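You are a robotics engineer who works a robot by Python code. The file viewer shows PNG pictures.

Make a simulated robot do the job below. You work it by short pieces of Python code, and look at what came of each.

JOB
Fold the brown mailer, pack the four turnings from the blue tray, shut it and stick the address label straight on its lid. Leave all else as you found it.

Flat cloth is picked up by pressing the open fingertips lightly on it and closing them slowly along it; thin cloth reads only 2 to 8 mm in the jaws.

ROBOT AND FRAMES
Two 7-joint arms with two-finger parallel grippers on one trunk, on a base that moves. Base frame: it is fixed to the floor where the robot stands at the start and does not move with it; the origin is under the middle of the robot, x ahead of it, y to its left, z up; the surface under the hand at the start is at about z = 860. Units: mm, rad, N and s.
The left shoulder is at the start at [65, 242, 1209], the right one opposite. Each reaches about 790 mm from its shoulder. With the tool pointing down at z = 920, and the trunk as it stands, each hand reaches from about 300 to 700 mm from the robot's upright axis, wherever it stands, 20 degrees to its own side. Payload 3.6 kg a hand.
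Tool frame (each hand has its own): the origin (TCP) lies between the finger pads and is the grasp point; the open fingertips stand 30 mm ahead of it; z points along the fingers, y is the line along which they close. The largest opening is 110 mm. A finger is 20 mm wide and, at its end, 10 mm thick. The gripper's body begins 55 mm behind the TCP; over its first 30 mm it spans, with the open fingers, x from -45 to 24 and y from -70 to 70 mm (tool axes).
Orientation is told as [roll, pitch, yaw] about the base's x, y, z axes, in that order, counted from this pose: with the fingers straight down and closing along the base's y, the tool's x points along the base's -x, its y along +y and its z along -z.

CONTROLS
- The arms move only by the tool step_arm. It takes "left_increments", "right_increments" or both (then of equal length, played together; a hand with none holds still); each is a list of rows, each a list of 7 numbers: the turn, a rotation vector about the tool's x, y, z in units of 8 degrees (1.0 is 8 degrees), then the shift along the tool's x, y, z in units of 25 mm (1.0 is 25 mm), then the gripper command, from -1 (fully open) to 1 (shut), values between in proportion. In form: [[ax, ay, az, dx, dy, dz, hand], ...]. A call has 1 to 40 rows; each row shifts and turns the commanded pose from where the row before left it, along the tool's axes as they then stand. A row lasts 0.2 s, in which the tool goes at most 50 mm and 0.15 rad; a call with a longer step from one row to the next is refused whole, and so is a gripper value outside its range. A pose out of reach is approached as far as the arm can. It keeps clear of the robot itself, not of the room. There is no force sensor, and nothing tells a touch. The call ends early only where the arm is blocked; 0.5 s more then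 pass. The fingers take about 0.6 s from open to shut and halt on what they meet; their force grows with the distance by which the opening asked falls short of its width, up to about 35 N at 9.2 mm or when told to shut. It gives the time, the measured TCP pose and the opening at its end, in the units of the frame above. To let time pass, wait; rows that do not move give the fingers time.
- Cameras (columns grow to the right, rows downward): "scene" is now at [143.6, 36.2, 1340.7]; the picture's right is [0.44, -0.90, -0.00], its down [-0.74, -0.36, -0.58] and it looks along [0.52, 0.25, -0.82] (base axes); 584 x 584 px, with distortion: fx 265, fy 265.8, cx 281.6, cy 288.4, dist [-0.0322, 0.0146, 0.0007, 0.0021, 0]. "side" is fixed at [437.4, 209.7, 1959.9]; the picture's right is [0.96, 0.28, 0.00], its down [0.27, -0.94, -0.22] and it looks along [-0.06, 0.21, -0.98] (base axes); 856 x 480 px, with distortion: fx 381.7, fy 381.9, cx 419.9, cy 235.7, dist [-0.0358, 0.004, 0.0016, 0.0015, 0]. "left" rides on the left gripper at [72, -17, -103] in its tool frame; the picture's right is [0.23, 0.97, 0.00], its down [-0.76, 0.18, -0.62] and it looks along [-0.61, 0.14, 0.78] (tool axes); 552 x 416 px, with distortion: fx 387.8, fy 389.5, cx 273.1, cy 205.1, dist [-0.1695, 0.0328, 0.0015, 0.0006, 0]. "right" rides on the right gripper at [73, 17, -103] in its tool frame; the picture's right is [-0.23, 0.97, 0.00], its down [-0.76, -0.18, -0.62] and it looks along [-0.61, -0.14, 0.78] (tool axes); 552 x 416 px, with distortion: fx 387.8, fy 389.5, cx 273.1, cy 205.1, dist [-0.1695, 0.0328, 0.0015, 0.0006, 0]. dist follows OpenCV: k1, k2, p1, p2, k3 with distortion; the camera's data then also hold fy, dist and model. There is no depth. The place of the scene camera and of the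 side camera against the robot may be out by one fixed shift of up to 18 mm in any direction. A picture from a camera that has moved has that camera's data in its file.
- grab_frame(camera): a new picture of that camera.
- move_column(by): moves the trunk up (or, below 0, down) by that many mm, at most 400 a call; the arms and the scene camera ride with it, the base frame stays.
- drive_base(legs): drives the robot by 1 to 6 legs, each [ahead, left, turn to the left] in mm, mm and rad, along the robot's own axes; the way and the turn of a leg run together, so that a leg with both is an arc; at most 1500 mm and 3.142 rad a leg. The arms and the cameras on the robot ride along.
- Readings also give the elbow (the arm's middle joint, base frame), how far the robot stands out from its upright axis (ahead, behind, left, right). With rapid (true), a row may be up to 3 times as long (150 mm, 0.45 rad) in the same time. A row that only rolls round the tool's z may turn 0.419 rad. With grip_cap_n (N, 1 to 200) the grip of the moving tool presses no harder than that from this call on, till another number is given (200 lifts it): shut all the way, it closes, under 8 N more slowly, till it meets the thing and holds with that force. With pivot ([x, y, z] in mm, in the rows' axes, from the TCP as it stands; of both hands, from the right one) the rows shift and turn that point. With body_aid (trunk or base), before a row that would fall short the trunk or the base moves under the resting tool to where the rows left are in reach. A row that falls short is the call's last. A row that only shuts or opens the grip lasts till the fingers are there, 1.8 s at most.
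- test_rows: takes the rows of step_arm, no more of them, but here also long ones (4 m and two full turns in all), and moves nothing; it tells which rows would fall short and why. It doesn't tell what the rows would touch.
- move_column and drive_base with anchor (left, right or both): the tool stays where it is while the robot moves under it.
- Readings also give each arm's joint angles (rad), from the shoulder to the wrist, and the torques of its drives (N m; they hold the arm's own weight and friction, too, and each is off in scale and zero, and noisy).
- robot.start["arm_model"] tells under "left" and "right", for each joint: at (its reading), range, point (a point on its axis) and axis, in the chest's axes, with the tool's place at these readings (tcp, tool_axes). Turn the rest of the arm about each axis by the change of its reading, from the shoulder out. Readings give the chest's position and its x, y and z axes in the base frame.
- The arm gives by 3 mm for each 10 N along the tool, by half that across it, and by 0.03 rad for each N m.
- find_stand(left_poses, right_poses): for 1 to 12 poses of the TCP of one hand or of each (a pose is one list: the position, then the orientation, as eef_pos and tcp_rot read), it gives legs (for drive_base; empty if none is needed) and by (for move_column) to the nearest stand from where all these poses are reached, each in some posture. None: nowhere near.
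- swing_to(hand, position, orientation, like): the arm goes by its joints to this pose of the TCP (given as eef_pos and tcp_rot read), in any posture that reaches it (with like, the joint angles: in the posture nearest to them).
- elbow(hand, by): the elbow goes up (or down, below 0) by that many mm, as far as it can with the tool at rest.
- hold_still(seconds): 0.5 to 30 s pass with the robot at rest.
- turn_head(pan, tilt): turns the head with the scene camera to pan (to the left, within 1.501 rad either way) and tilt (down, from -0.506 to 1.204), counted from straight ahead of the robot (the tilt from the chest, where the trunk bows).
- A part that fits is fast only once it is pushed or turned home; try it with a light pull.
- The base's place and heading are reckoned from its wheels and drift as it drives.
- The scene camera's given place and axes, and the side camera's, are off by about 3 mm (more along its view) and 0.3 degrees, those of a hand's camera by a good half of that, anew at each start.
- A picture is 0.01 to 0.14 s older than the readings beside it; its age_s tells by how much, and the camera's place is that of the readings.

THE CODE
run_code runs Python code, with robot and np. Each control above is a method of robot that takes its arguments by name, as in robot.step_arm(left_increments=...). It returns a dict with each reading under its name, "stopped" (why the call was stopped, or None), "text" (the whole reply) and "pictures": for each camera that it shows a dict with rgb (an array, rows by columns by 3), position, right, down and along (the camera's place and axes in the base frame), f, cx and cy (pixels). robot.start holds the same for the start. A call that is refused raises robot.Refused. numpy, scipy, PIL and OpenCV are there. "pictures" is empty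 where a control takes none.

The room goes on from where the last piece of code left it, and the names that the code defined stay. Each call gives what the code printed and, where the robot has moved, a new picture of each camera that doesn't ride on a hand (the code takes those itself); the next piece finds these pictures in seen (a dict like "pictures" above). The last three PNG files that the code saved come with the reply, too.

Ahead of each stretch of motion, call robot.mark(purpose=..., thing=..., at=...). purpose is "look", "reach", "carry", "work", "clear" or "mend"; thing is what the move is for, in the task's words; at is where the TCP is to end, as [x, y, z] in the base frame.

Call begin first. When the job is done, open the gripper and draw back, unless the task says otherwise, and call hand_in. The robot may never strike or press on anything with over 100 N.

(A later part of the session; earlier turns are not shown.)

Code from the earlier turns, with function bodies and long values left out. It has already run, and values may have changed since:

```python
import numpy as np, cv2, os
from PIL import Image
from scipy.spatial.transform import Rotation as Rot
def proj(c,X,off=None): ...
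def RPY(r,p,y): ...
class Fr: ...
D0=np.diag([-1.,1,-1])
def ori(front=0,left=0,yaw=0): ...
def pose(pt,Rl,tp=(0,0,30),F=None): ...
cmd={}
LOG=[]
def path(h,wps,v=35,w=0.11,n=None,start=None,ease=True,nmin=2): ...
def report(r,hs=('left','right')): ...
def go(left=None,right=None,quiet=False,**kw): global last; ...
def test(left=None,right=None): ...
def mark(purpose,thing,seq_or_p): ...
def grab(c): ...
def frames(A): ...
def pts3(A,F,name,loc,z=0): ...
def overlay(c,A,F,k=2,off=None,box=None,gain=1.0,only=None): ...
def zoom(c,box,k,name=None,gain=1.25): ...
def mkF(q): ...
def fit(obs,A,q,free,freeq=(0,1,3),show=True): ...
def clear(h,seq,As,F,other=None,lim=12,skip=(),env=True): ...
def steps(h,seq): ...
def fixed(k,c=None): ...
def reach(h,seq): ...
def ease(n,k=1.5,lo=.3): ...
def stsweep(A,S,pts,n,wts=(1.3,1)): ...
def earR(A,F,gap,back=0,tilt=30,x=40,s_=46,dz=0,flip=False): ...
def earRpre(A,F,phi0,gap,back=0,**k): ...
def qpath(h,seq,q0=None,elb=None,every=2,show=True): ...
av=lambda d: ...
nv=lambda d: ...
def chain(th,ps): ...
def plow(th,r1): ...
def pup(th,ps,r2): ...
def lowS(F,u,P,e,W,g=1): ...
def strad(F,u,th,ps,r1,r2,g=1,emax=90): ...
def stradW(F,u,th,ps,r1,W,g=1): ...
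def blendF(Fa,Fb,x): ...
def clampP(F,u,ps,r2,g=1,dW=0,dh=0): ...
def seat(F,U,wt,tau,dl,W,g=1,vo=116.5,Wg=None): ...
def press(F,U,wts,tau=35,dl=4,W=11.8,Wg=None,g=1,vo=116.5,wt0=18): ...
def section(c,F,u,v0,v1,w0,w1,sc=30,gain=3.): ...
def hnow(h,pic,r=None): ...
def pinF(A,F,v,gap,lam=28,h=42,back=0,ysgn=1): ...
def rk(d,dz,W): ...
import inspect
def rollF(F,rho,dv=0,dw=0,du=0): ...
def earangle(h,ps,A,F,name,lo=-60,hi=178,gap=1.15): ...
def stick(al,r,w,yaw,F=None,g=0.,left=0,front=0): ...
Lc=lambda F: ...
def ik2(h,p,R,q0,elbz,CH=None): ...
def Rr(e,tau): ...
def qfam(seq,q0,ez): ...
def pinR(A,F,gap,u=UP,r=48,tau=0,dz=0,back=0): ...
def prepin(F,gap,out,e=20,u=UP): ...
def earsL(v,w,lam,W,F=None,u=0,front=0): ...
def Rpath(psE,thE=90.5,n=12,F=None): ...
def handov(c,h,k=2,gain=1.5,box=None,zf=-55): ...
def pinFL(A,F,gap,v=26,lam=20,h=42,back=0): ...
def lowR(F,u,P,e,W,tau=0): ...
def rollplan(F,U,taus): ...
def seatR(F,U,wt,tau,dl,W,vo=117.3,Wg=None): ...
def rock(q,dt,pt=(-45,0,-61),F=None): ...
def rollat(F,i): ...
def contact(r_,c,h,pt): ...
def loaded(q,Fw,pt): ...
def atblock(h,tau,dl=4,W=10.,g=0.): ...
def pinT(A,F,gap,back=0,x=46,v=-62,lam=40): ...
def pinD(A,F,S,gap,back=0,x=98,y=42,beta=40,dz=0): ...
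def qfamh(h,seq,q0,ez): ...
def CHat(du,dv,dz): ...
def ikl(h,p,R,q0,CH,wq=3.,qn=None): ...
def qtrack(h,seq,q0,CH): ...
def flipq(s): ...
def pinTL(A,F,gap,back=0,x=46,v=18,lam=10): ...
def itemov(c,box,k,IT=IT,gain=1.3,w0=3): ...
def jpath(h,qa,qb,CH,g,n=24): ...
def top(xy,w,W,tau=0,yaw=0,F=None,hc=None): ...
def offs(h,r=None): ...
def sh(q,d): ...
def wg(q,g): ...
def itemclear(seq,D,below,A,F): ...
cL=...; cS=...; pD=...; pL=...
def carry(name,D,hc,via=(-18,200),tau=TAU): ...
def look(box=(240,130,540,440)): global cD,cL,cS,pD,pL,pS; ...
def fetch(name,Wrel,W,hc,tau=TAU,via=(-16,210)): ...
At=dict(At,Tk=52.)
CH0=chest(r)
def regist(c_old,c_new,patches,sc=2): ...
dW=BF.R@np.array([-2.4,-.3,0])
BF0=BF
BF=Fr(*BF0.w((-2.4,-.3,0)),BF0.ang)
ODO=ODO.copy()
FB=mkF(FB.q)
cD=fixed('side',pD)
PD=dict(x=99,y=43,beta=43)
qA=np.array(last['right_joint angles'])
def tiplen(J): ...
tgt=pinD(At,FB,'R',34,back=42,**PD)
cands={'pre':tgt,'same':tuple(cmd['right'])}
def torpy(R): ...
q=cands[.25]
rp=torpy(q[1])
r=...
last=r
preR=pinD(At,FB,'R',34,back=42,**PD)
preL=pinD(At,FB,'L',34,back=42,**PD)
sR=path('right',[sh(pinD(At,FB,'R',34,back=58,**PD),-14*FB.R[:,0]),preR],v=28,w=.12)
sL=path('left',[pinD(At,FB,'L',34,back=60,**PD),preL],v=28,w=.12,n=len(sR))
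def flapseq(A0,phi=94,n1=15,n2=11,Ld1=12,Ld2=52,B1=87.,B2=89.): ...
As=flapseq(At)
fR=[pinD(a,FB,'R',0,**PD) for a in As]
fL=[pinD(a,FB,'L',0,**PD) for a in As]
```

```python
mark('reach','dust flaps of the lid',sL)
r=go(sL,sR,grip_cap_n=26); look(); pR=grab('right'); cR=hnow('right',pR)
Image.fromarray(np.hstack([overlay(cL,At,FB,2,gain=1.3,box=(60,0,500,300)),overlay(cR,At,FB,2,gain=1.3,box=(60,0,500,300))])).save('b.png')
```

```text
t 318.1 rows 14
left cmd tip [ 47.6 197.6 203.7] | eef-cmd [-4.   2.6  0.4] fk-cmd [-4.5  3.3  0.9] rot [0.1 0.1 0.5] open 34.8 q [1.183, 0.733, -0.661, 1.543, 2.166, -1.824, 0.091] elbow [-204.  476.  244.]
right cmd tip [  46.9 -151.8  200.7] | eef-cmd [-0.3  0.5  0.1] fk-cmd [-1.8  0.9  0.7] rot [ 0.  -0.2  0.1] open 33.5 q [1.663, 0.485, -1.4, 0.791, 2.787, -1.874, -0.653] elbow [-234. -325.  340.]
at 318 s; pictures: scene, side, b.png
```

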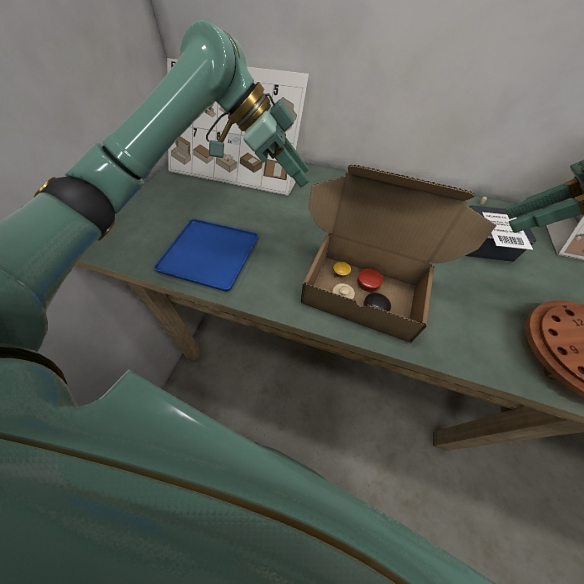

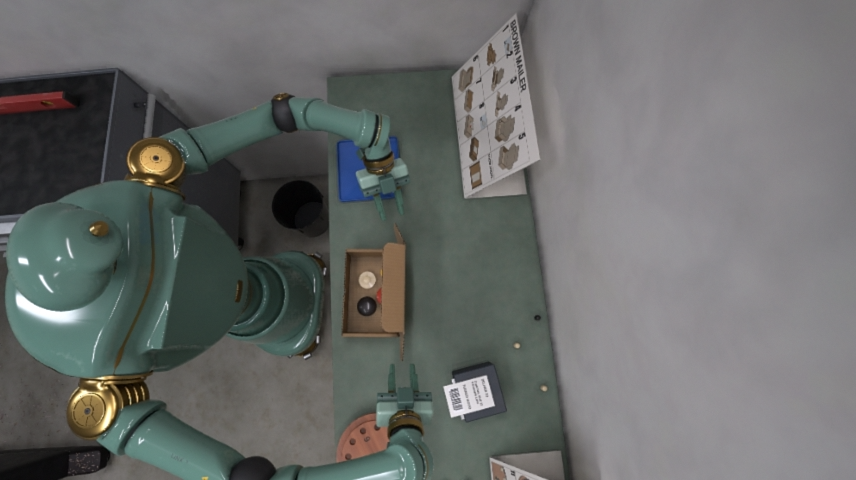

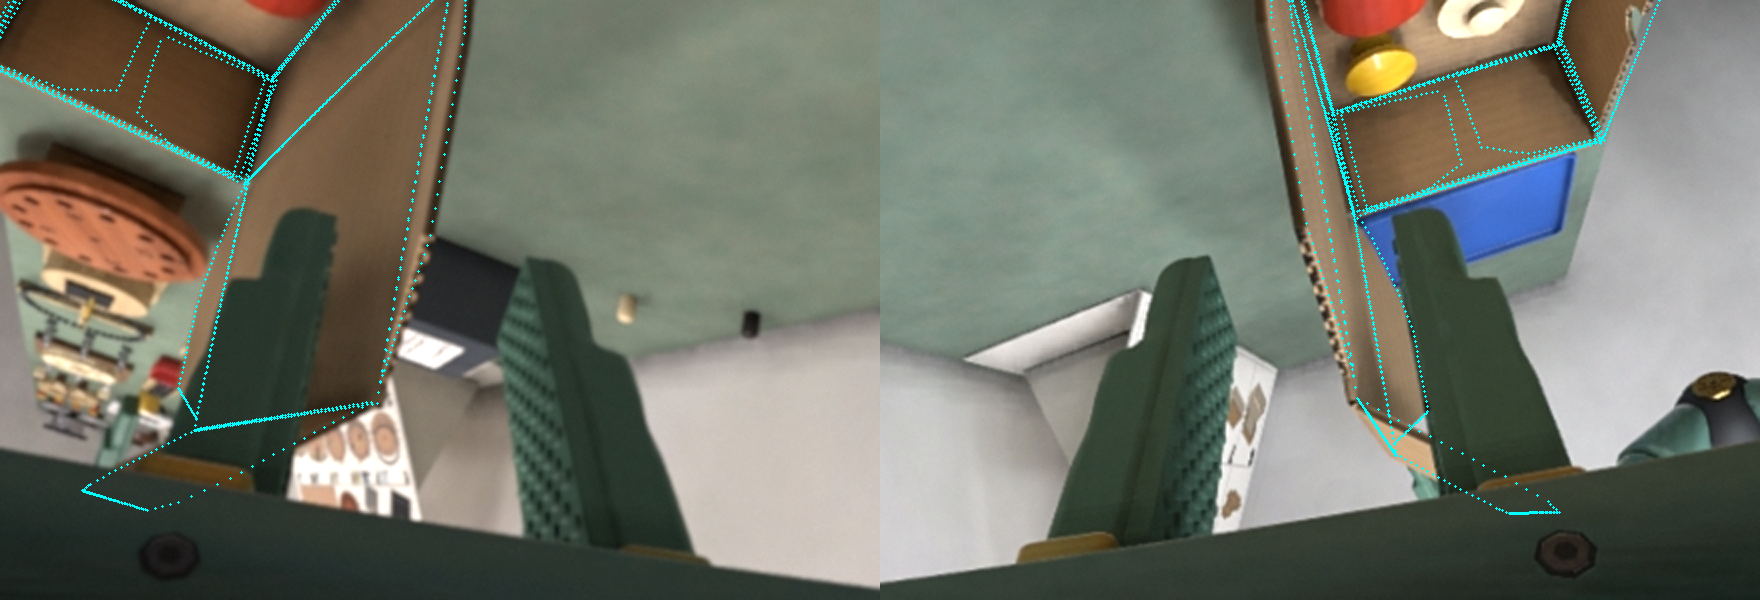

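```python
rv=np.mean([Rot.from_matrix(RPY(*r_['left_tcp_rot'])@c['left'][1].T).as_rotvec() for r_,c in LOG[-6:]],0); print(np.degrees(rv).round(2))
cmd['left']=[cmd['left'][0]+offs('left'),Rot.from_rotvec(rv).as_matrix()@cmd['left'][1],cmd['left'][2]]
obs=[(cL,'dL',(114.5,60.8),(273.5,121.5)),(cR,'dR',(114.5,-60.8),(271.5,119))]
for c,n,l,px in obs: print(n,proj(c,pts3(At,FB,n,l,0)).round(1),proj(c,pts3(At,FB,n,(63,l[1]),0)).round(1))
At=dict(At,dR=-1.)
pL0=pinD(At,FB,'L',24,**PD); pR0=pinD(At,FB,'R',24,**PD)
sL=path('left',[pL0],v=14)+[wg(pL0,0)]*2; sR=path('right',[pR0],n=len(sL)-2)+[wg(pR0,0)]*2
mark('reach','dust flaps of the lid',sL)
r=go(sL,sR,grip_cap_n=28); look(); pR=grab('right'); cR=hnow('right',pR)
Image.fromarray(np.hstack([overlay(cL,At,FB,2,gain=1.3,box=(60,0,500,300)),overlay(cR,At,FB,2,gain=1.3,box=(60,0,500,300))])).save('b.png')
Image.fromarray(overlay(cS,At,FB,4,box=(280,140,530,350),gain=1.25)).save('a.png')
```

```text
[ 0.03 -0.07  0.43]
dL [[277.  117.8]] [[294.   16.8]]
dR [[270.3 112. ]] [[253.3   9. ]]
t 320.8 rows 7
left cmd tip [ 52.2 170.4 172. ] | eef-cmd [ 2.  -1.2 -0.1] fk-cmd [ 0.6 -2.1 -0.4] rot [0.3 0.  0.2] open 1.9 q [1.134, 0.635, -0.656, 1.503, 2.049, -1.785, 0.058] elbow [-199.  452.  224.]
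right cmd tip [  46.2 -123.1  170.1] | eef-cmd [ 0.2 -0.8  0.7] fk-cmd [-1.5 -2.   1. ] rot [-0.1  0.1  0. ] open 1.7 q [1.545, 0.445, -1.23, 0.84, 2.615, -1.855, -0.618] elbow [-230. -318.  309.]
at 321 s; pictures: scene, side, b.png, a.png
```

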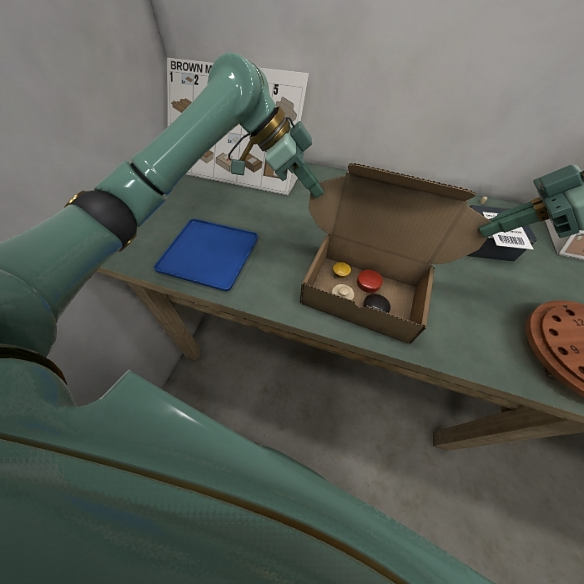

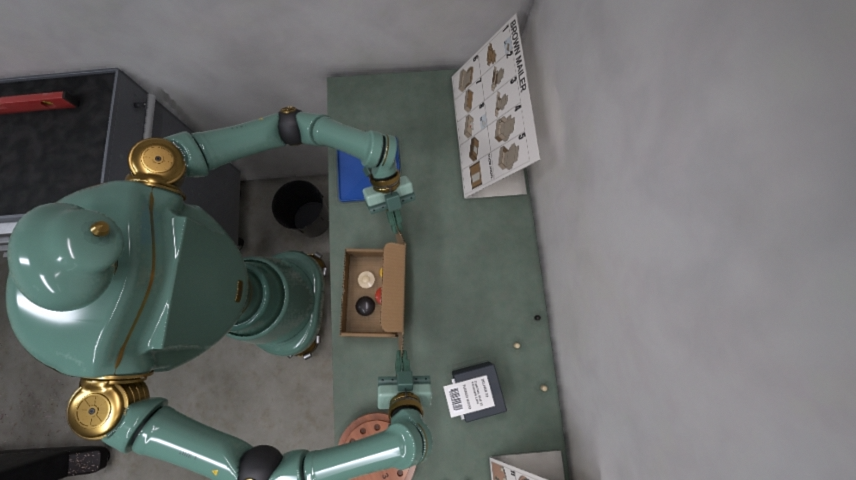

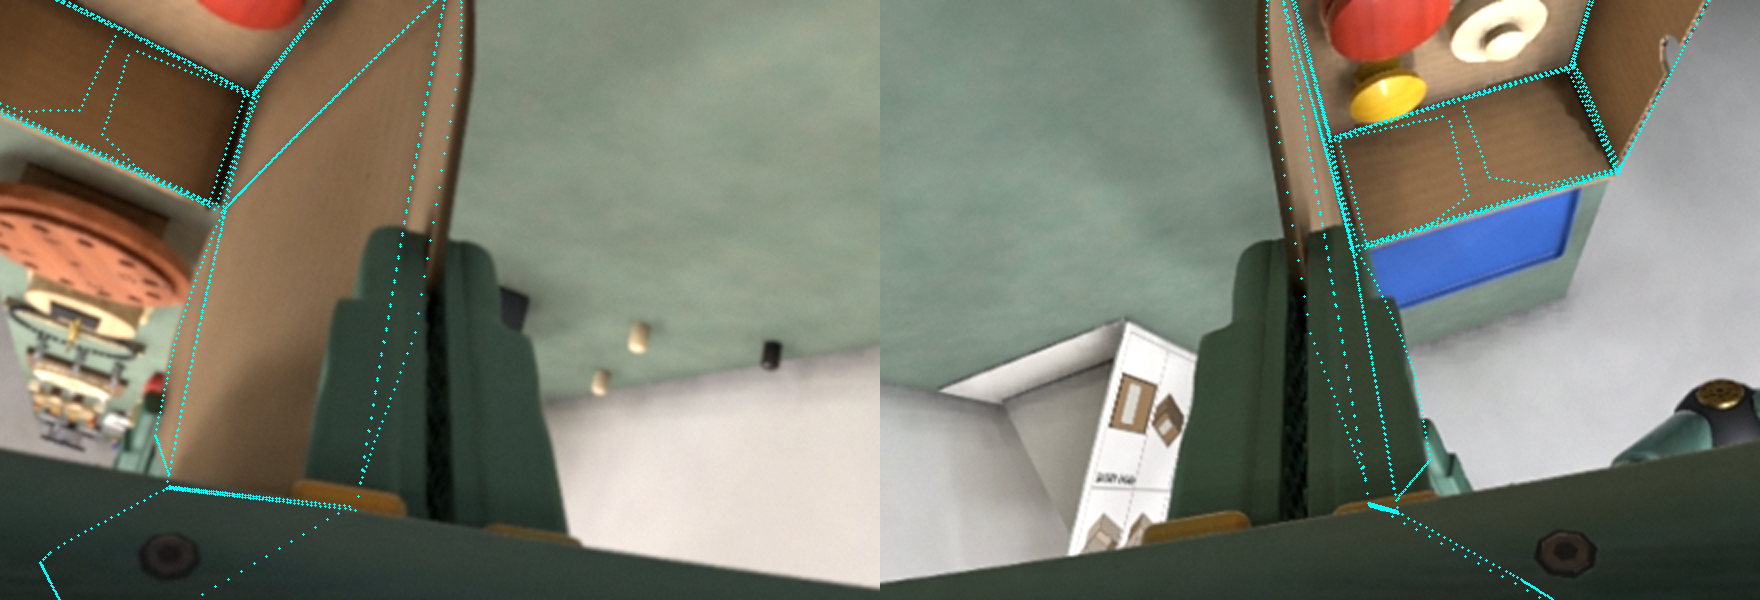

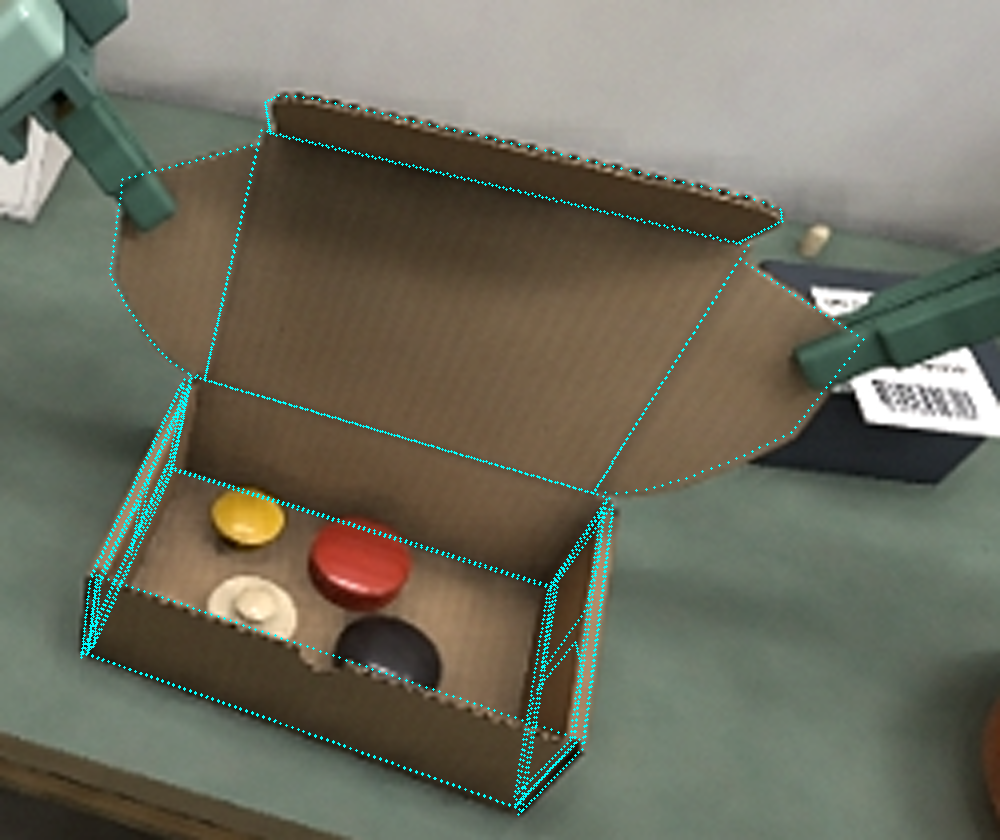

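```python
As=flapseq(At,n1=16,n2=11); k1=next(i for i,a in enumerate(As) if a['dR']>93.9); print(k1,{k:round(As[k1][k],1) for k in ('dL','dR','Ld','B')})
t1=ease(17); A1s=[dict(At,dL=At['dL']+(94-At['dL'])*x,dR=At['dR']+(94-At['dR'])*x,Ld=float(np.interp(x,[0,.55,1],[At['Ld'],At['Ld']+1,14])),B=float(np.interp(x,[0,.55,1],[At['B'],At['B'],85.5]))) for x in t1]
fR=[pinD(a,FB,'R',0,**PD) for a in A1s]; fL=[pinD(a,FB,'L',0,**PD) for a in A1s]
print(steps('right',fR),steps('left',fL)); clear('right',fR,A1s,FB,('left',fL),lim=20,skip=('dR',)); t_=test(fL,fR)
if 'every row' in t_['text']:
    mark('work','dust flaps of the lid',fL)
    r=go(fL,fR,grip_cap_n=28); AF=A1s[-1]; look(); pR=grab('right'); cR=hnow('right',pR)
    Image.fromarray(np.hstack([overlay(cL,AF,FB,2,gain=1.5,box=(60,0,500,300)),overlay(cR,AF,FB,2,gain=1.5,box=(60,0,500,300))])).save('b.png')
    Image.fromarray(overlay(cS,AF,FB,4,box=(280,140,530,350),gain=1.25)).save('a.png')
```

```text
16 {'dL': np.float64(94.0), 'dR': np.float64(94.0), 'Ld': 16.1, 'B': 87.2}
(np.float64(0.108), np.float64(9.9)) (np.float64(0.086), np.float64(8.2))
right clear: {'body/Tk': (15.6, 16)}
every row is in reach
t 324.7 rows 17
left cmd tip [ -7.  131.7 162.5] | eef-cmd [2.3 0.7 1.8] fk-cmd [ 1.8 -0.1  1.2] rot [ 0.1  0.2 -0.1] open 1.9 q [1.047, 0.471, -1.051, 2.201, 1.087, -2.36, 2.098] elbow [-199.  396.  180.]
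right cmd tip [-22.4 -71.8 162.5] | eef-cmd [-0.2 -0.4 -0.3] fk-cmd [-0.4  0.1  1.5] rot [-0.  -0.1  0.3] open 1.7 q [1.6, 0.52, -1.632, 2.15, 1.161, -1.958, 2.307] elbow [-239. -333.  313.]
at 325 s; pictures: scene, side, b.png, a.png
```

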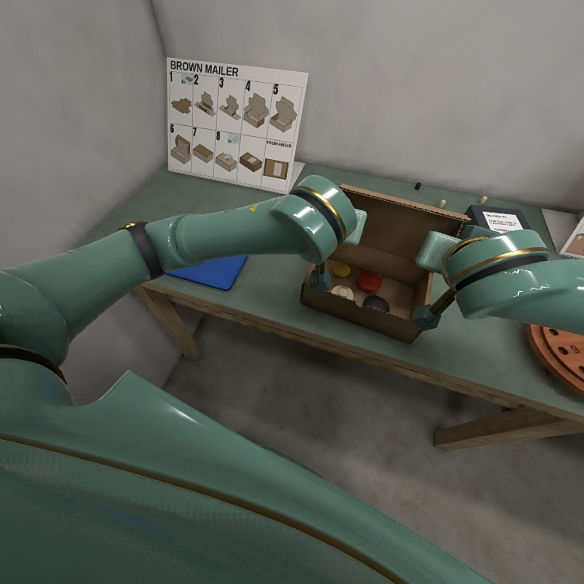

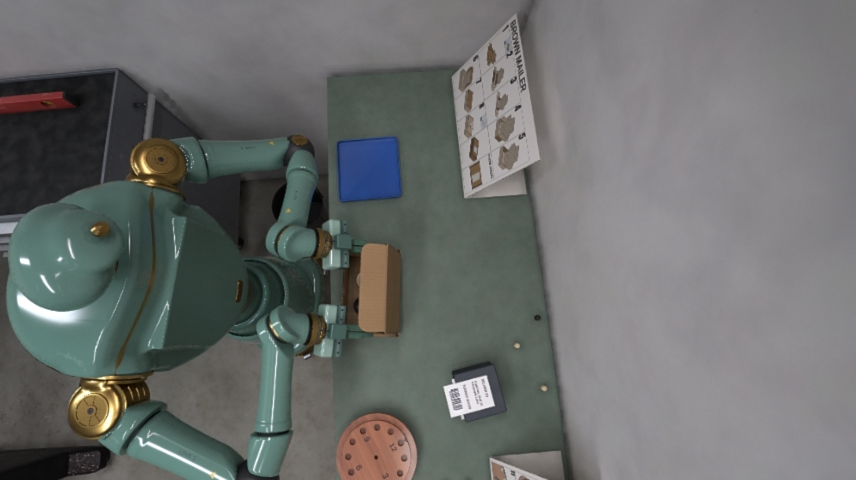

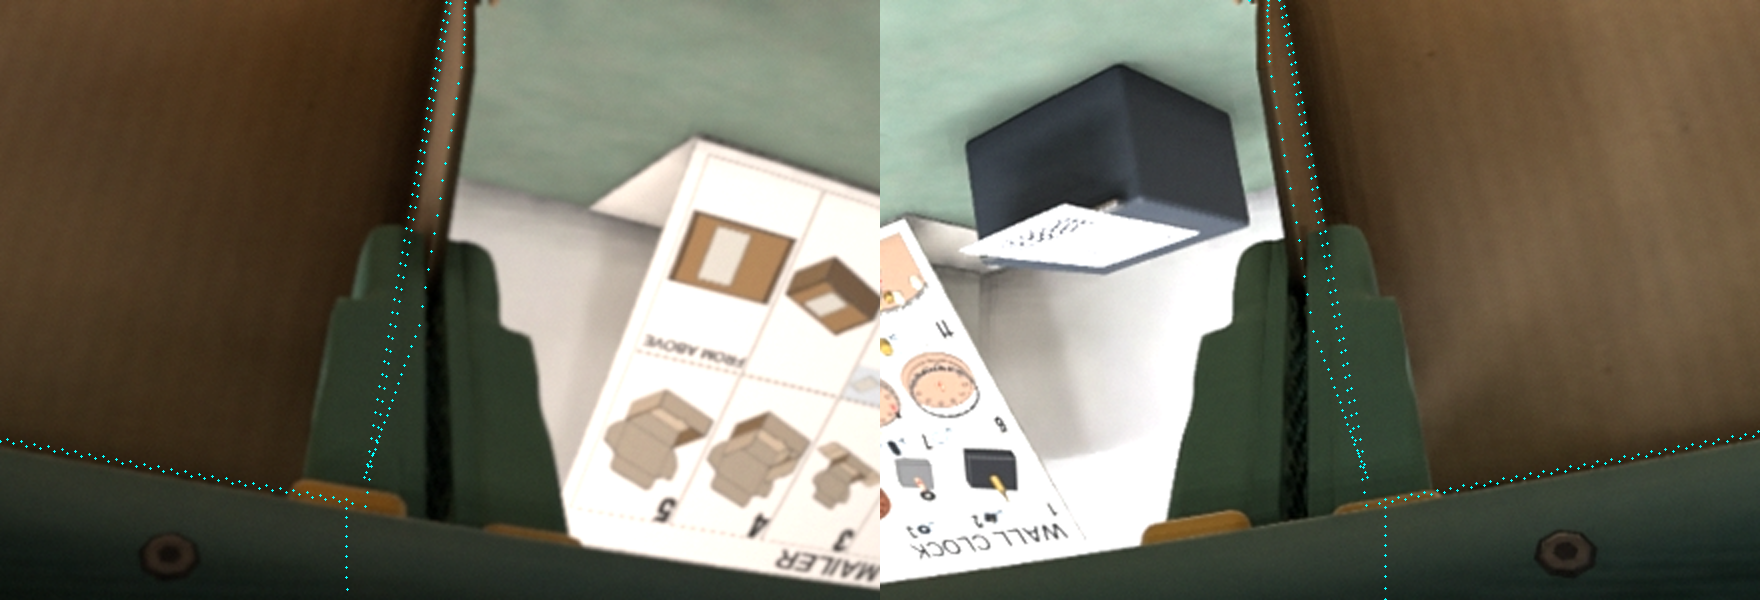

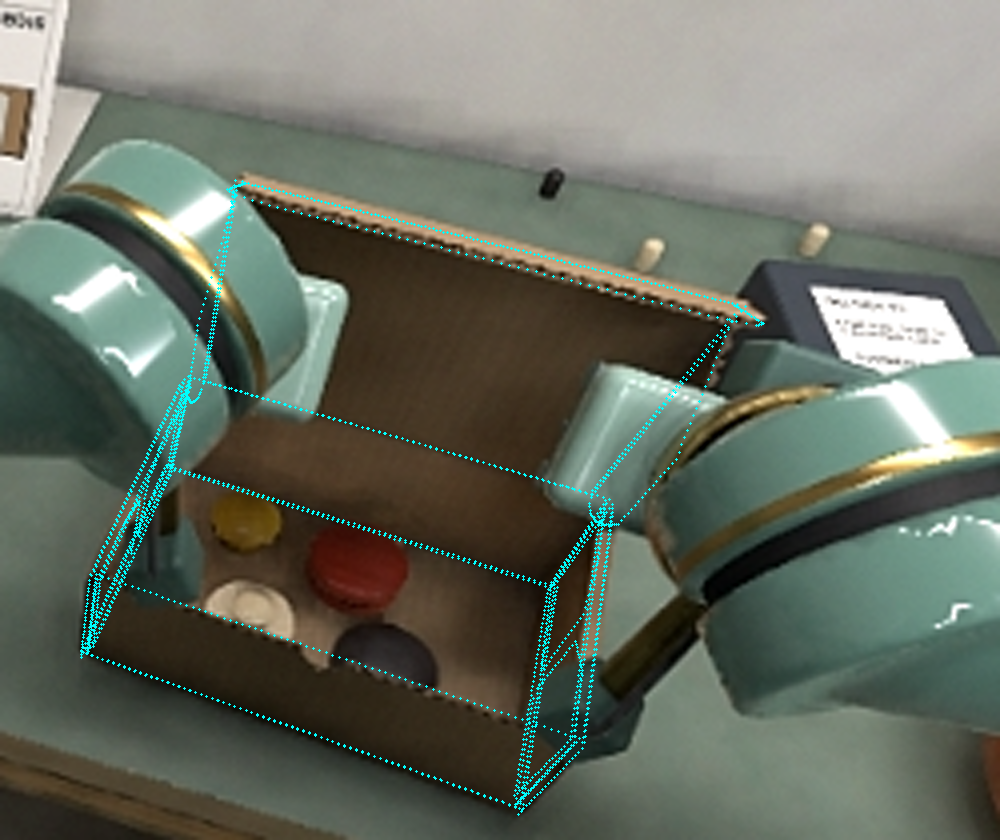

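```python
pL_card=pL; cL_card=cL
t2=ease(10); A2s=[dict(AF,Ld=14+(53-14)*x,B=85.5+(87.5-85.5)*x) for x in t2]
fR=[pinD(a,FB,'R',0,**PD) for a in A2s]; fL=[pinD(a,FB,'L',0,**PD) for a in A2s]
Fsh=mkF(FB.q+[-5,0,0,0,0,0])
print(steps('right',fR),steps('left',fL)); clear('right',fR,A2s,Fsh,('left',fL),lim=20,skip=('dR',)); clear('left',fL,A2s,Fsh,lim=20,skip=('dL',)); t_=test(fL,fR)
if 'every row' in t_['text']:
    mark('work','lid of the mailer',fL)
    r=go(fL,fR,grip_cap_n=30); AF=A2s[-1]; look(); pR=grab('right'); cR=hnow('right',pR)
    Image.fromarray(np.hstack([overlay(cL,AF,FB,2,gain=1.5,box=(60,0,500,300)),overlay(cR,AF,FB,2,gain=1.5,box=(60,0,500,300))])).save('b.png')
    Image.fromarray(overlay(cS,AF,FB,4,box=(280,140,530,350),gain=1.25)).save('a.png')
    Image.fromarray(overlay(cD,AF,FB,6,box=(300,215,420,380),gain=1.4)).save('c.png')
```

```text
(np.float64(0.077), np.float64(10.7)) (np.float64(0.077), np.float64(10.7))
right clear: {'body/Tk': (10.6, 4), 'f-/F': (14.7, 9), 'f+/F': (15.3, 9), 'f-/mR': (16.0, 9), 'f-/sR': (16.1, 9), 'f-/iR': (16.1, 9), 'f-/eFR': (17.1, 9)}
left clear: {'body/Tk': (10.8, 5), 'cam/table': (14.5, 9), 'f+/F': (14.7, 9), 'f-/F': (15.3, 9), 'f+/sL': (16.0, 9), 'f+/mL': (16.0, 9), 'f+/iL': (16.1, 9), 'f+/eFL': (17.1, 9), 'f-/mL': (19.6, 9), 'f-/iL': (19.6, 9)}
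every row is in reach
t 327.2 rows 10
left cmd tip [-54.4 135.2 102. ] | eef-cmd [1.2 0.2 1.1] fk-cmd [ 1.8 -0.3  2.3] rot [ 0.1  0.  -0.5] open 1.9 q [0.904, 0.56, -1.7, 2.093, -0.18, -2.124, 2.45] elbow [-243.  424.  141.]
right cmd tip [-69.7 -68.2 102. ] | eef-cmd [-0.1 -0.3  0.3] fk-cmd [ 0.  -0.2  2. ] rot [-0.2  0.1  0.4] open 1.7 q [1.1, 0.485, -1.899, 2.059, -0.014, -2.204, 2.616] elbow [-291. -319.  173.]
at 327 s; pictures: scene, side, b.png, a.png, c.png
```

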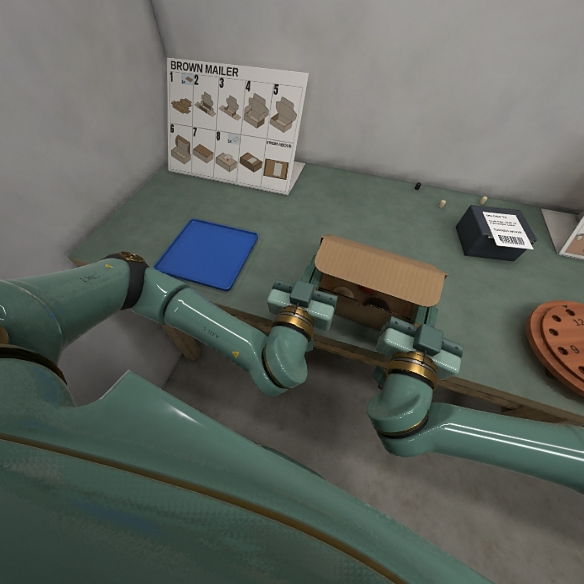

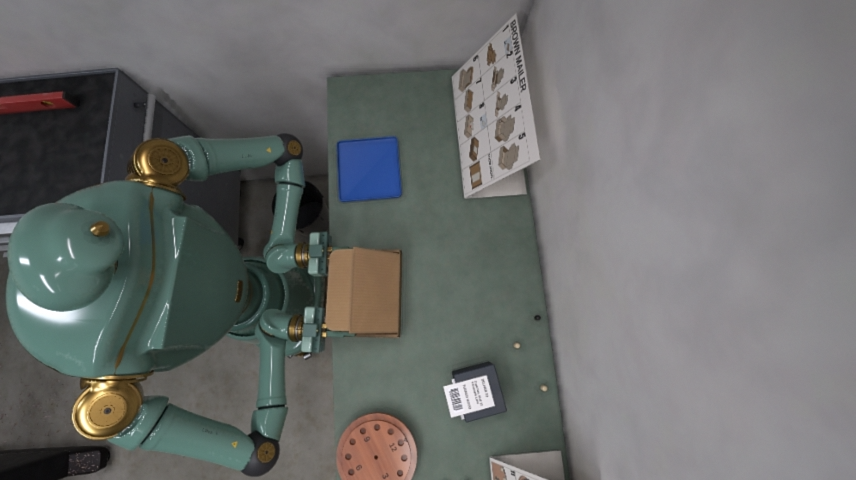

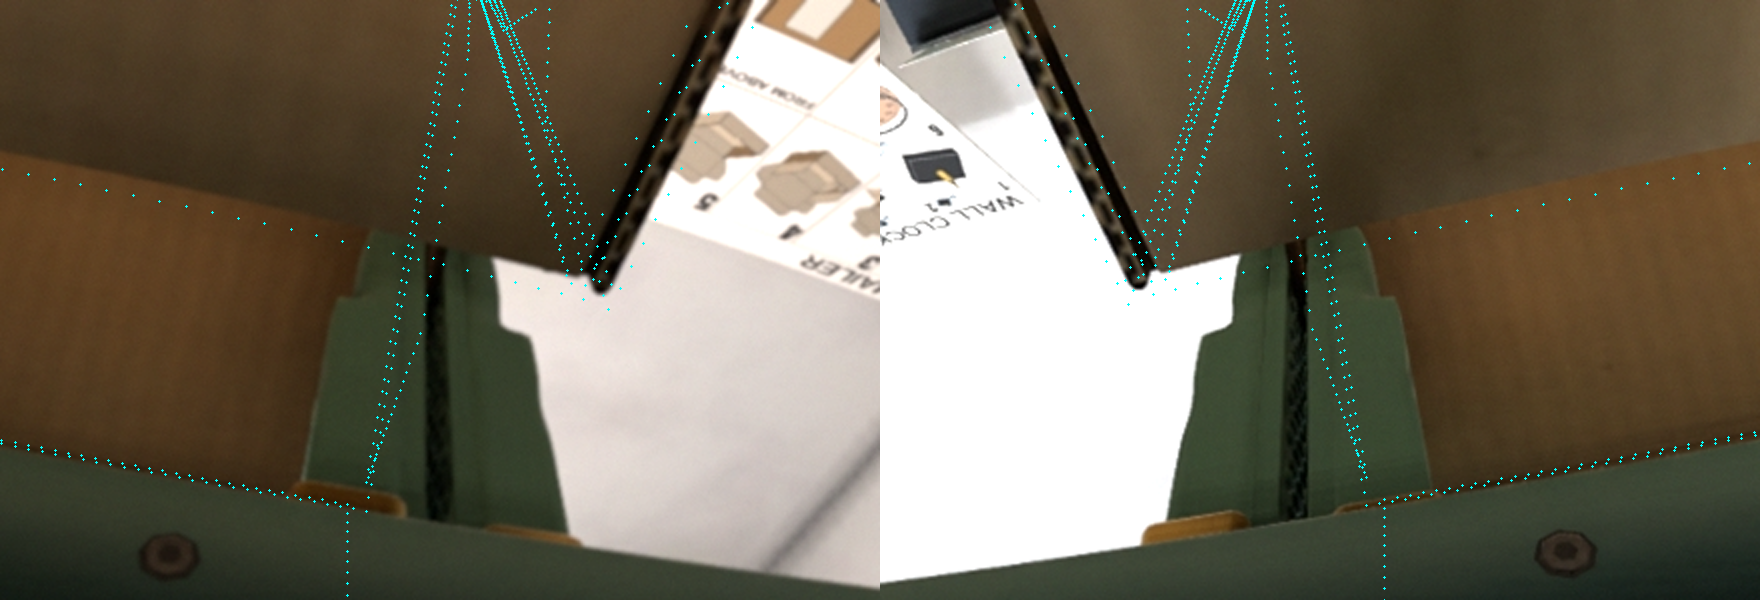

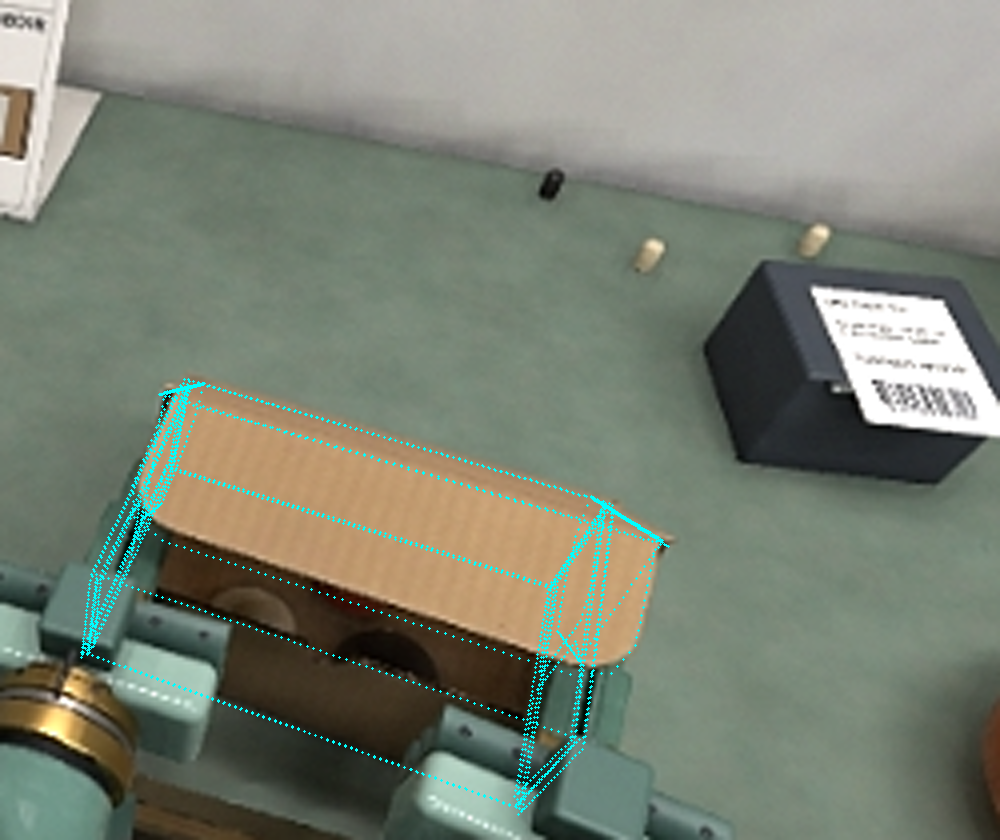

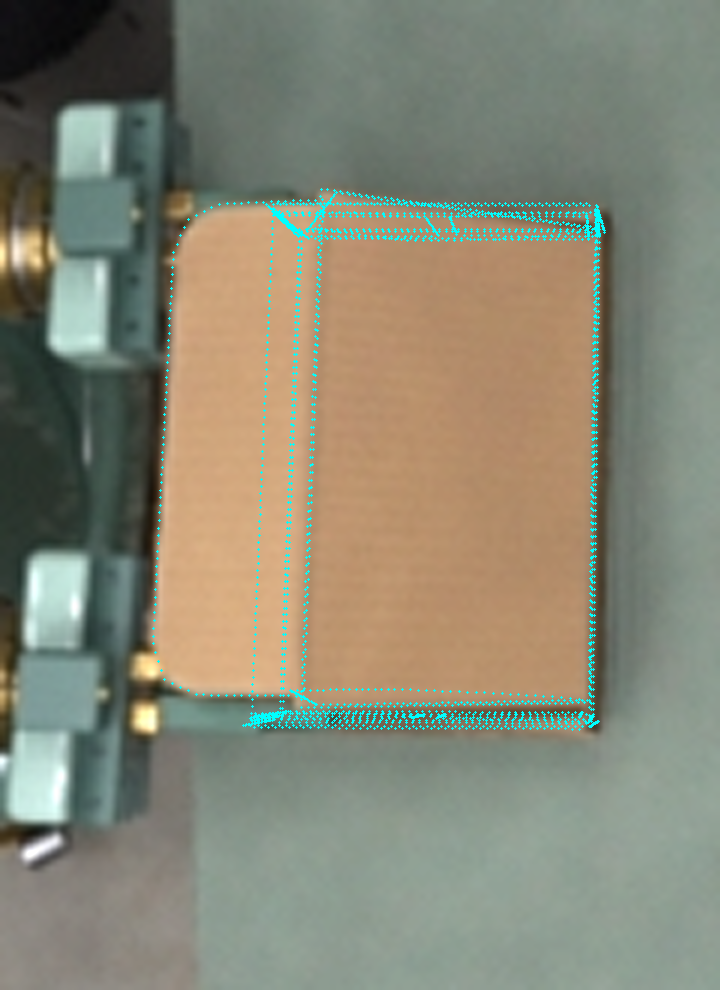

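```python
Image.fromarray(zoom(cS,(300,225,460,345),7,gain=2.0)).save('a.png')
Image.fromarray(np.hstack([zoom(cL,(60,0,460,200),2,gain=2.2),zoom(cR,(100,0,500,200),2,gain=1.6)])).save('b.png')
Image.fromarray(zoom(cD,(315,238,412,345),9,gain=1.3)).save('c.png')
```

```text
at 327 s; pictures: a.png, b.png, c.png
```

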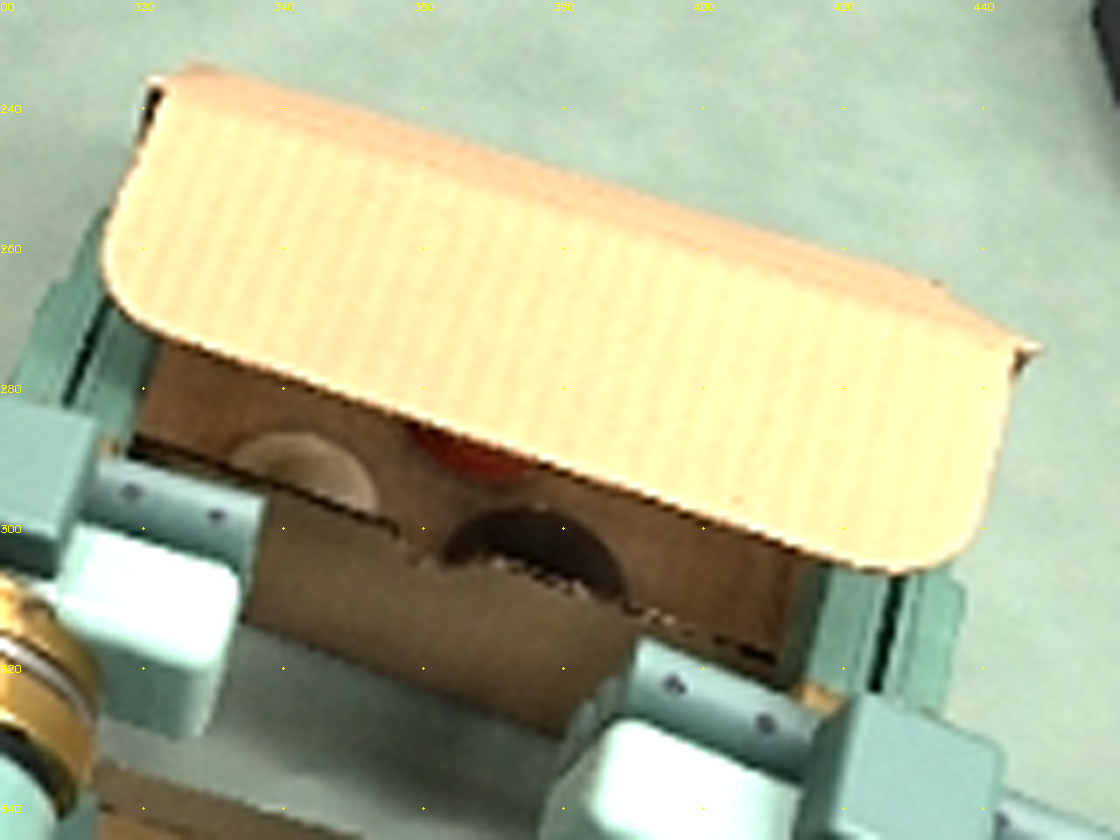

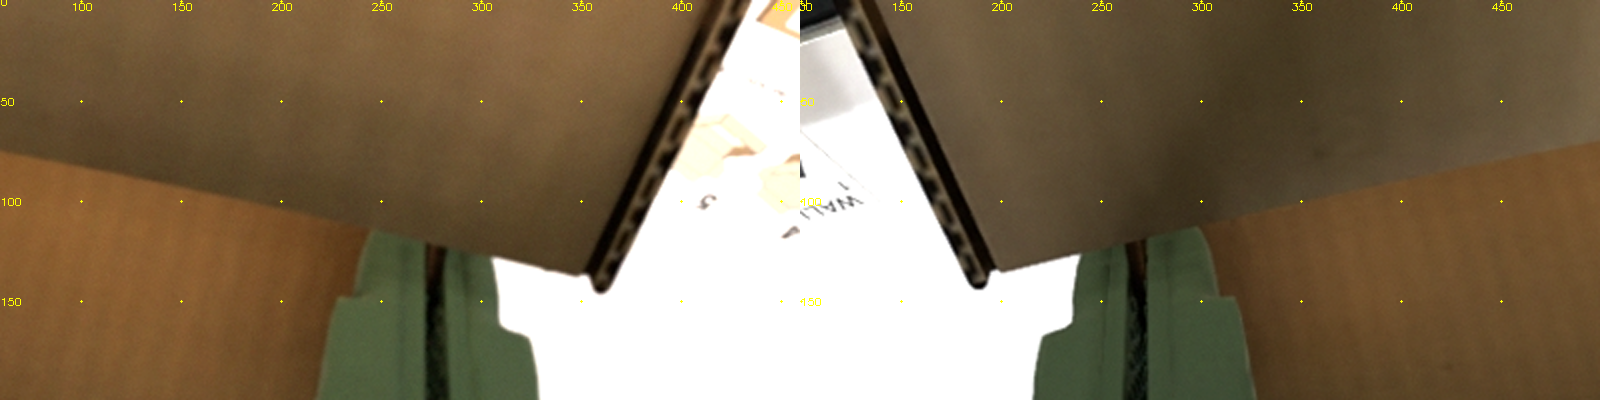

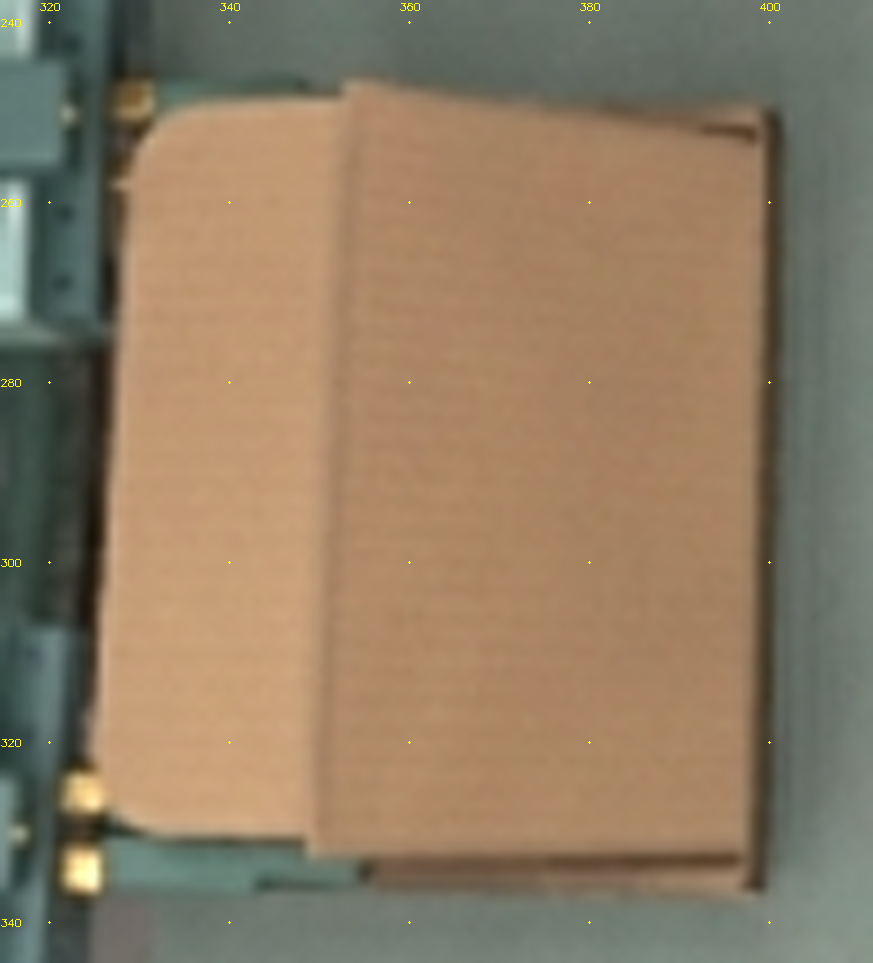

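```python
obs=[(cL,'sL',(-75.5,70.5),(359.5,141)),(cR,'sR',(-75.5,-70.5),(188.5,139)),(cL,'F',(-72,112),(349,136)),(cR,'F',(-72,-112),(199.5,134.5)),
 (cS,'Ld',(142.5,105),(320.5,235.7)),(cS,'Ld',(142.5,-105),(448,274.3)),(cS,'F',(-72,10),(355.5,300.5)),(cS,'F',(-72,-10),(366,303.7)),
 (cD,'Ld',(142.5,105),(352.7,246.5)),(cD,'Ld',(142.5,-105),(348.5,332.4)),(cD,'Ld',(0,-105),(397.5,332.4)),(cD,'sR',(75.5,-70.5),(397.5,337)),(cD,'sL',(75.5,70.5),(399,249.3)),(cD,'B',(0,0),(401,293.5))]
A_,F_=fit(obs,AF,FB.q,['B','Ld','F'],(0,1,3))
A2_,F2_=fit(obs,AF,FB.q,['B','Ld','F'],(0,1,2,3,5))
for A,F in ((AF,FB),(A_,F_),(A2_,F2_)):
    h=BF.l(pts3(A,F,'Ld',(0,0))[0]); f=BF.l(pts3(A,F,'F',(-72,0),1.15)[0]); print(h.round(1),f.round(1),np.linalg.norm(h-f).round(1),'alpha',round(A['B']+A['Ld']-90-F.q[5],1))
Image.fromarray(overlay(cS,A_,F_,6,box=(295,225,460,345),gain=1.6,only=('F','Ld','Tk'))).save('a.png')
```

```text
{'B': 94.4, 'Ld': 43.9, 'F': 89.5} frame [-28.8  31.   -0.3  -4.4   0.    0. ] res [0.1 0.4 5.5 4.7 0.9 0.  2.  1.7 0.9 1.2 1.1 2.8 2.2 0.6]
{'B': 90.9, 'Ld': 46.9, 'F': 89.5} frame [-28.1  30.9   1.2  -4.4   0.   -2.3] res [4.7 4.  1.6 1.5 0.9 0.3 0.7 0.6 0.9 0.7 0.7 1.9 1.5 0.6]
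[41.3 25.7 72.1] [-106.3   36.8   72.7] 148.0 alpha 50.5
[38.5 25.8 72. ] [-101.1   36.5   72.7] 140.0 alpha 48.3
[40.5 25.6 76.6] [-103.2   36.8   71.2] 144.3 alpha 50.1
at 327 s; pictures: a.png
```

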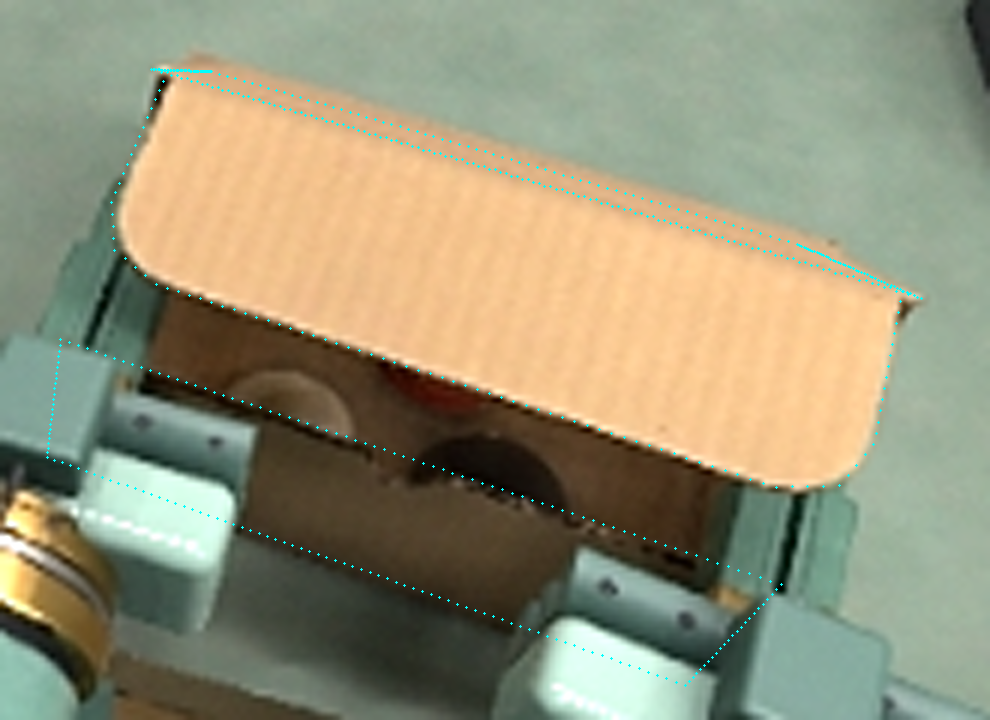

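```python
FB=mkF([-30.5,31.,-.3,-4.4,0,0]); AG=dict(AF,B=90.5,Ld=49.5,F=89.5,dL=88.,Tk=52.)
print('hinge',BF.l(pts3(AG,FB,'Ld',(0,0))[0]).round(1),'crease',BF.l(pts3(AG,FB,'Ld',(142.5,0))[0]).round(1),'fit',BF.l(pts3(A2_,F2_,'Ld',(142.5,0))[0]).round(1))
def touch(A,F,panel,loc,Rl,g,gap=0):
    "rounded camera-side edge of the fingertips on the panel's outer face"
    M=frames(A)[panel]; P=M[:3,:3]@np.r_[loc,-(1.15+2.5+gap)]+M[:3,3]
    return (*pose(P,Rl,(7.5,0,27.5),F=F),float(g))
RL=ori(front=20)
onlid=lambda A,F,gap=0,x=112:touch(A,F,'Ld',(x,48),RL,24,gap)
ontuck=lambda A,F,e,gap=0,b=41:touch(A,F,'Tk',(b,-48),ori(front=90-e),20,gap)
p,R,g=cmd['left']; oL=(p,R,22.); tipL=FB.l(p+30*R[:,2]); print(tipL.round(1))
wl=[(p-26*R[:,2]+FB.R@[0,0,2],R,24.),(*pose((-56,146,122),ori(front=80),F=FB),24.),(*pose((-36,142,184),ori(front=52),F=FB),24.),(*pose((-6,84,192),ori(front=28),F=FB),24.),onlid(AG,FB,14),onlid(AG,FB,5)]
sL=[oL,oL]+path('left',wl,v=26,w=.12,start=oL)+[onlid(AG,FB,1.5),onlid(AG,FB,0)]
clear('left',sL,AG,FB,('right',cmd['right']),lim=18); print(len(sL),steps('left',sL)); reach('left',sL)
p,R,g=cmd['right']; oR=(p,R,20.)
wr=[(p-26*R[:,2]+FB.R@[0,0,2],R,20.),(*pose((-58,-144,122),ori(front=84),F=FB),20.),(*pose((-66,-140,182),ori(front=66),F=FB),20.),(*pose((-72,-80,192),ori(front=50),F=FB),20.),ontuck(AG,FB,45,12),ontuck(AG,FB,45,6)]
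sR=[oR,oR]+path('right',wr,v=26,w=.12,start=oR)
clear('right',sR,AG,FB,('left',sL[-1]),lim=18); print(len(sR),steps('right',sR)); reach('right',sR)
pl_=[(50,52,45),(50,70,34),(51,90,20),(52,104,12),(54,112,7),(60,112,3),(64,111,1),(67,107,1),(69.5,103,1)]
AT=[dict(AG,Ld=a+90-AG['B'],Tk=f) for a,f,e in pl_]; tR=[ontuck(a,FB,e[2]) for a,e in zip(AT,pl_)]; tL=[onlid(a,FB) for a in AT]
for a,e in zip(AT,pl_):
    t_=FB.l(pts3(a,FB,'Tk',(66.5,0),-1.15)[0]); print(e,'tuck tip',t_.round(1),'gap to wall',round(t_[0]+72.5,1))
clear('right',tR,AT,FB,('left',tL),lim=18); clear('left',tL,AT,FB,lim=18)
test(sL); test(None,sR+tR);
```

```text
hinge [41.7 25.4 72.2] crease [-67.2  33.8 163.8] fit [-68.4  34.1 168. ]
[-31.8 102.1 102.3]
left clear: {'f-/Ld': (-0.8, 19), 'f+/Ld': (-0.8, 19), 'f+/dL': (2.9, 2), 'f-/dL': (3.9, 4), 'cam/table': (14.5, 1), 'f-/Tk': (14.9, 19), 'f+/Tk': (14.9, 19), 'f+/F': (15.1, 0), 'f-/F': (16.3, 0), 'f+/sL': (16.4, 1), 'f+/mL': (16.6, 0), 'f+/iL': (16.6, 0), 'body/Tk': (17.3, 0), 'f+/eFL': (17.6, 1)}
20 (np.float64(0.107), np.float64(27.0))
left wrist-shoulder 236 8 421 16
right clear: {'f+/dR': (2.9, 4), 'body/other': (3.6, 14), 'f+/Tk': (5.2, 14), 'f-/Tk': (5.2, 14), 'f-/dR': (7.2, 2), 'f-/F': (15.0, 0), 'f+/F': (16.3, 1), 'f-/sR': (16.4, 0), 'f-/mR': (16.6, 0), 'f-/iR': (16.7, 0), 'body/Tk': (17.1, 1), 'f-/eFR': (17.5, 0)}
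15 (np.float64(0.098), np.float64(26.7))
right wrist-shoulder 231 9 363 0
(50, 52, 45) tuck tip [-102.1    0.   151.4] gap to wall -29.6
(50, 70, 34) tuck tip [-95.   -0.  131.8] gap to wall -22.5
(51, 90, 20) tuck tip [-81.1  -0.  111.2] gap to wall -8.6
(52, 104, 12) tuck tip [-68.    0.   99.9] gap to wall 4.5
(54, 112, 7) tuck tip [-60.1   0.   92. ] gap to wall 12.4
(60, 112, 3) tuck tip [-61.4  -0.   78.1] gap to wall 11.1
(64, 111, 1) tuck tip [-62.6  -0.   68.8] gap to wall 9.9
(67, 107, 1) tuck tip [-66.9  -0.   62.2] gap to wall 5.6
(69.5, 103, 1) tuck tip [-70.9   0.   56.6] gap to wall 1.6
right clear: {'f+/Tk': (-0.8, 0), 'f-/Tk': (-0.8, 0), 'body/other': (5.5, 0), 'f+/F': (5.8, 8), 'f-/F': (5.8, 8)}
left clear: {'f+/Ld': (-0.9, 5), 'f-/Ld': (-0.9, 5), 'f+/Tk': (14.9, 0), 'f-/Tk': (14.9, 0)}
left hand would fall short: row 8, 9, 10 (row 8: joint 4 at its end (1 is at the shoulder); short by 4.0 mm and 0.017 rad; another posture of the arm reaches the last pose; with body_aid the robot looks for a place from which the rows are in reach)
right hand would fall short: row 9, 10, 11 (row 9: joint 4 at its end (1 is at the shoulder); short by 18.0 mm and 0.07 rad; another posture of the arm reaches the last pose; with body_aid the robot looks for a place from which the rows are in reach)
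at 327 s; pictures: scene, side
```

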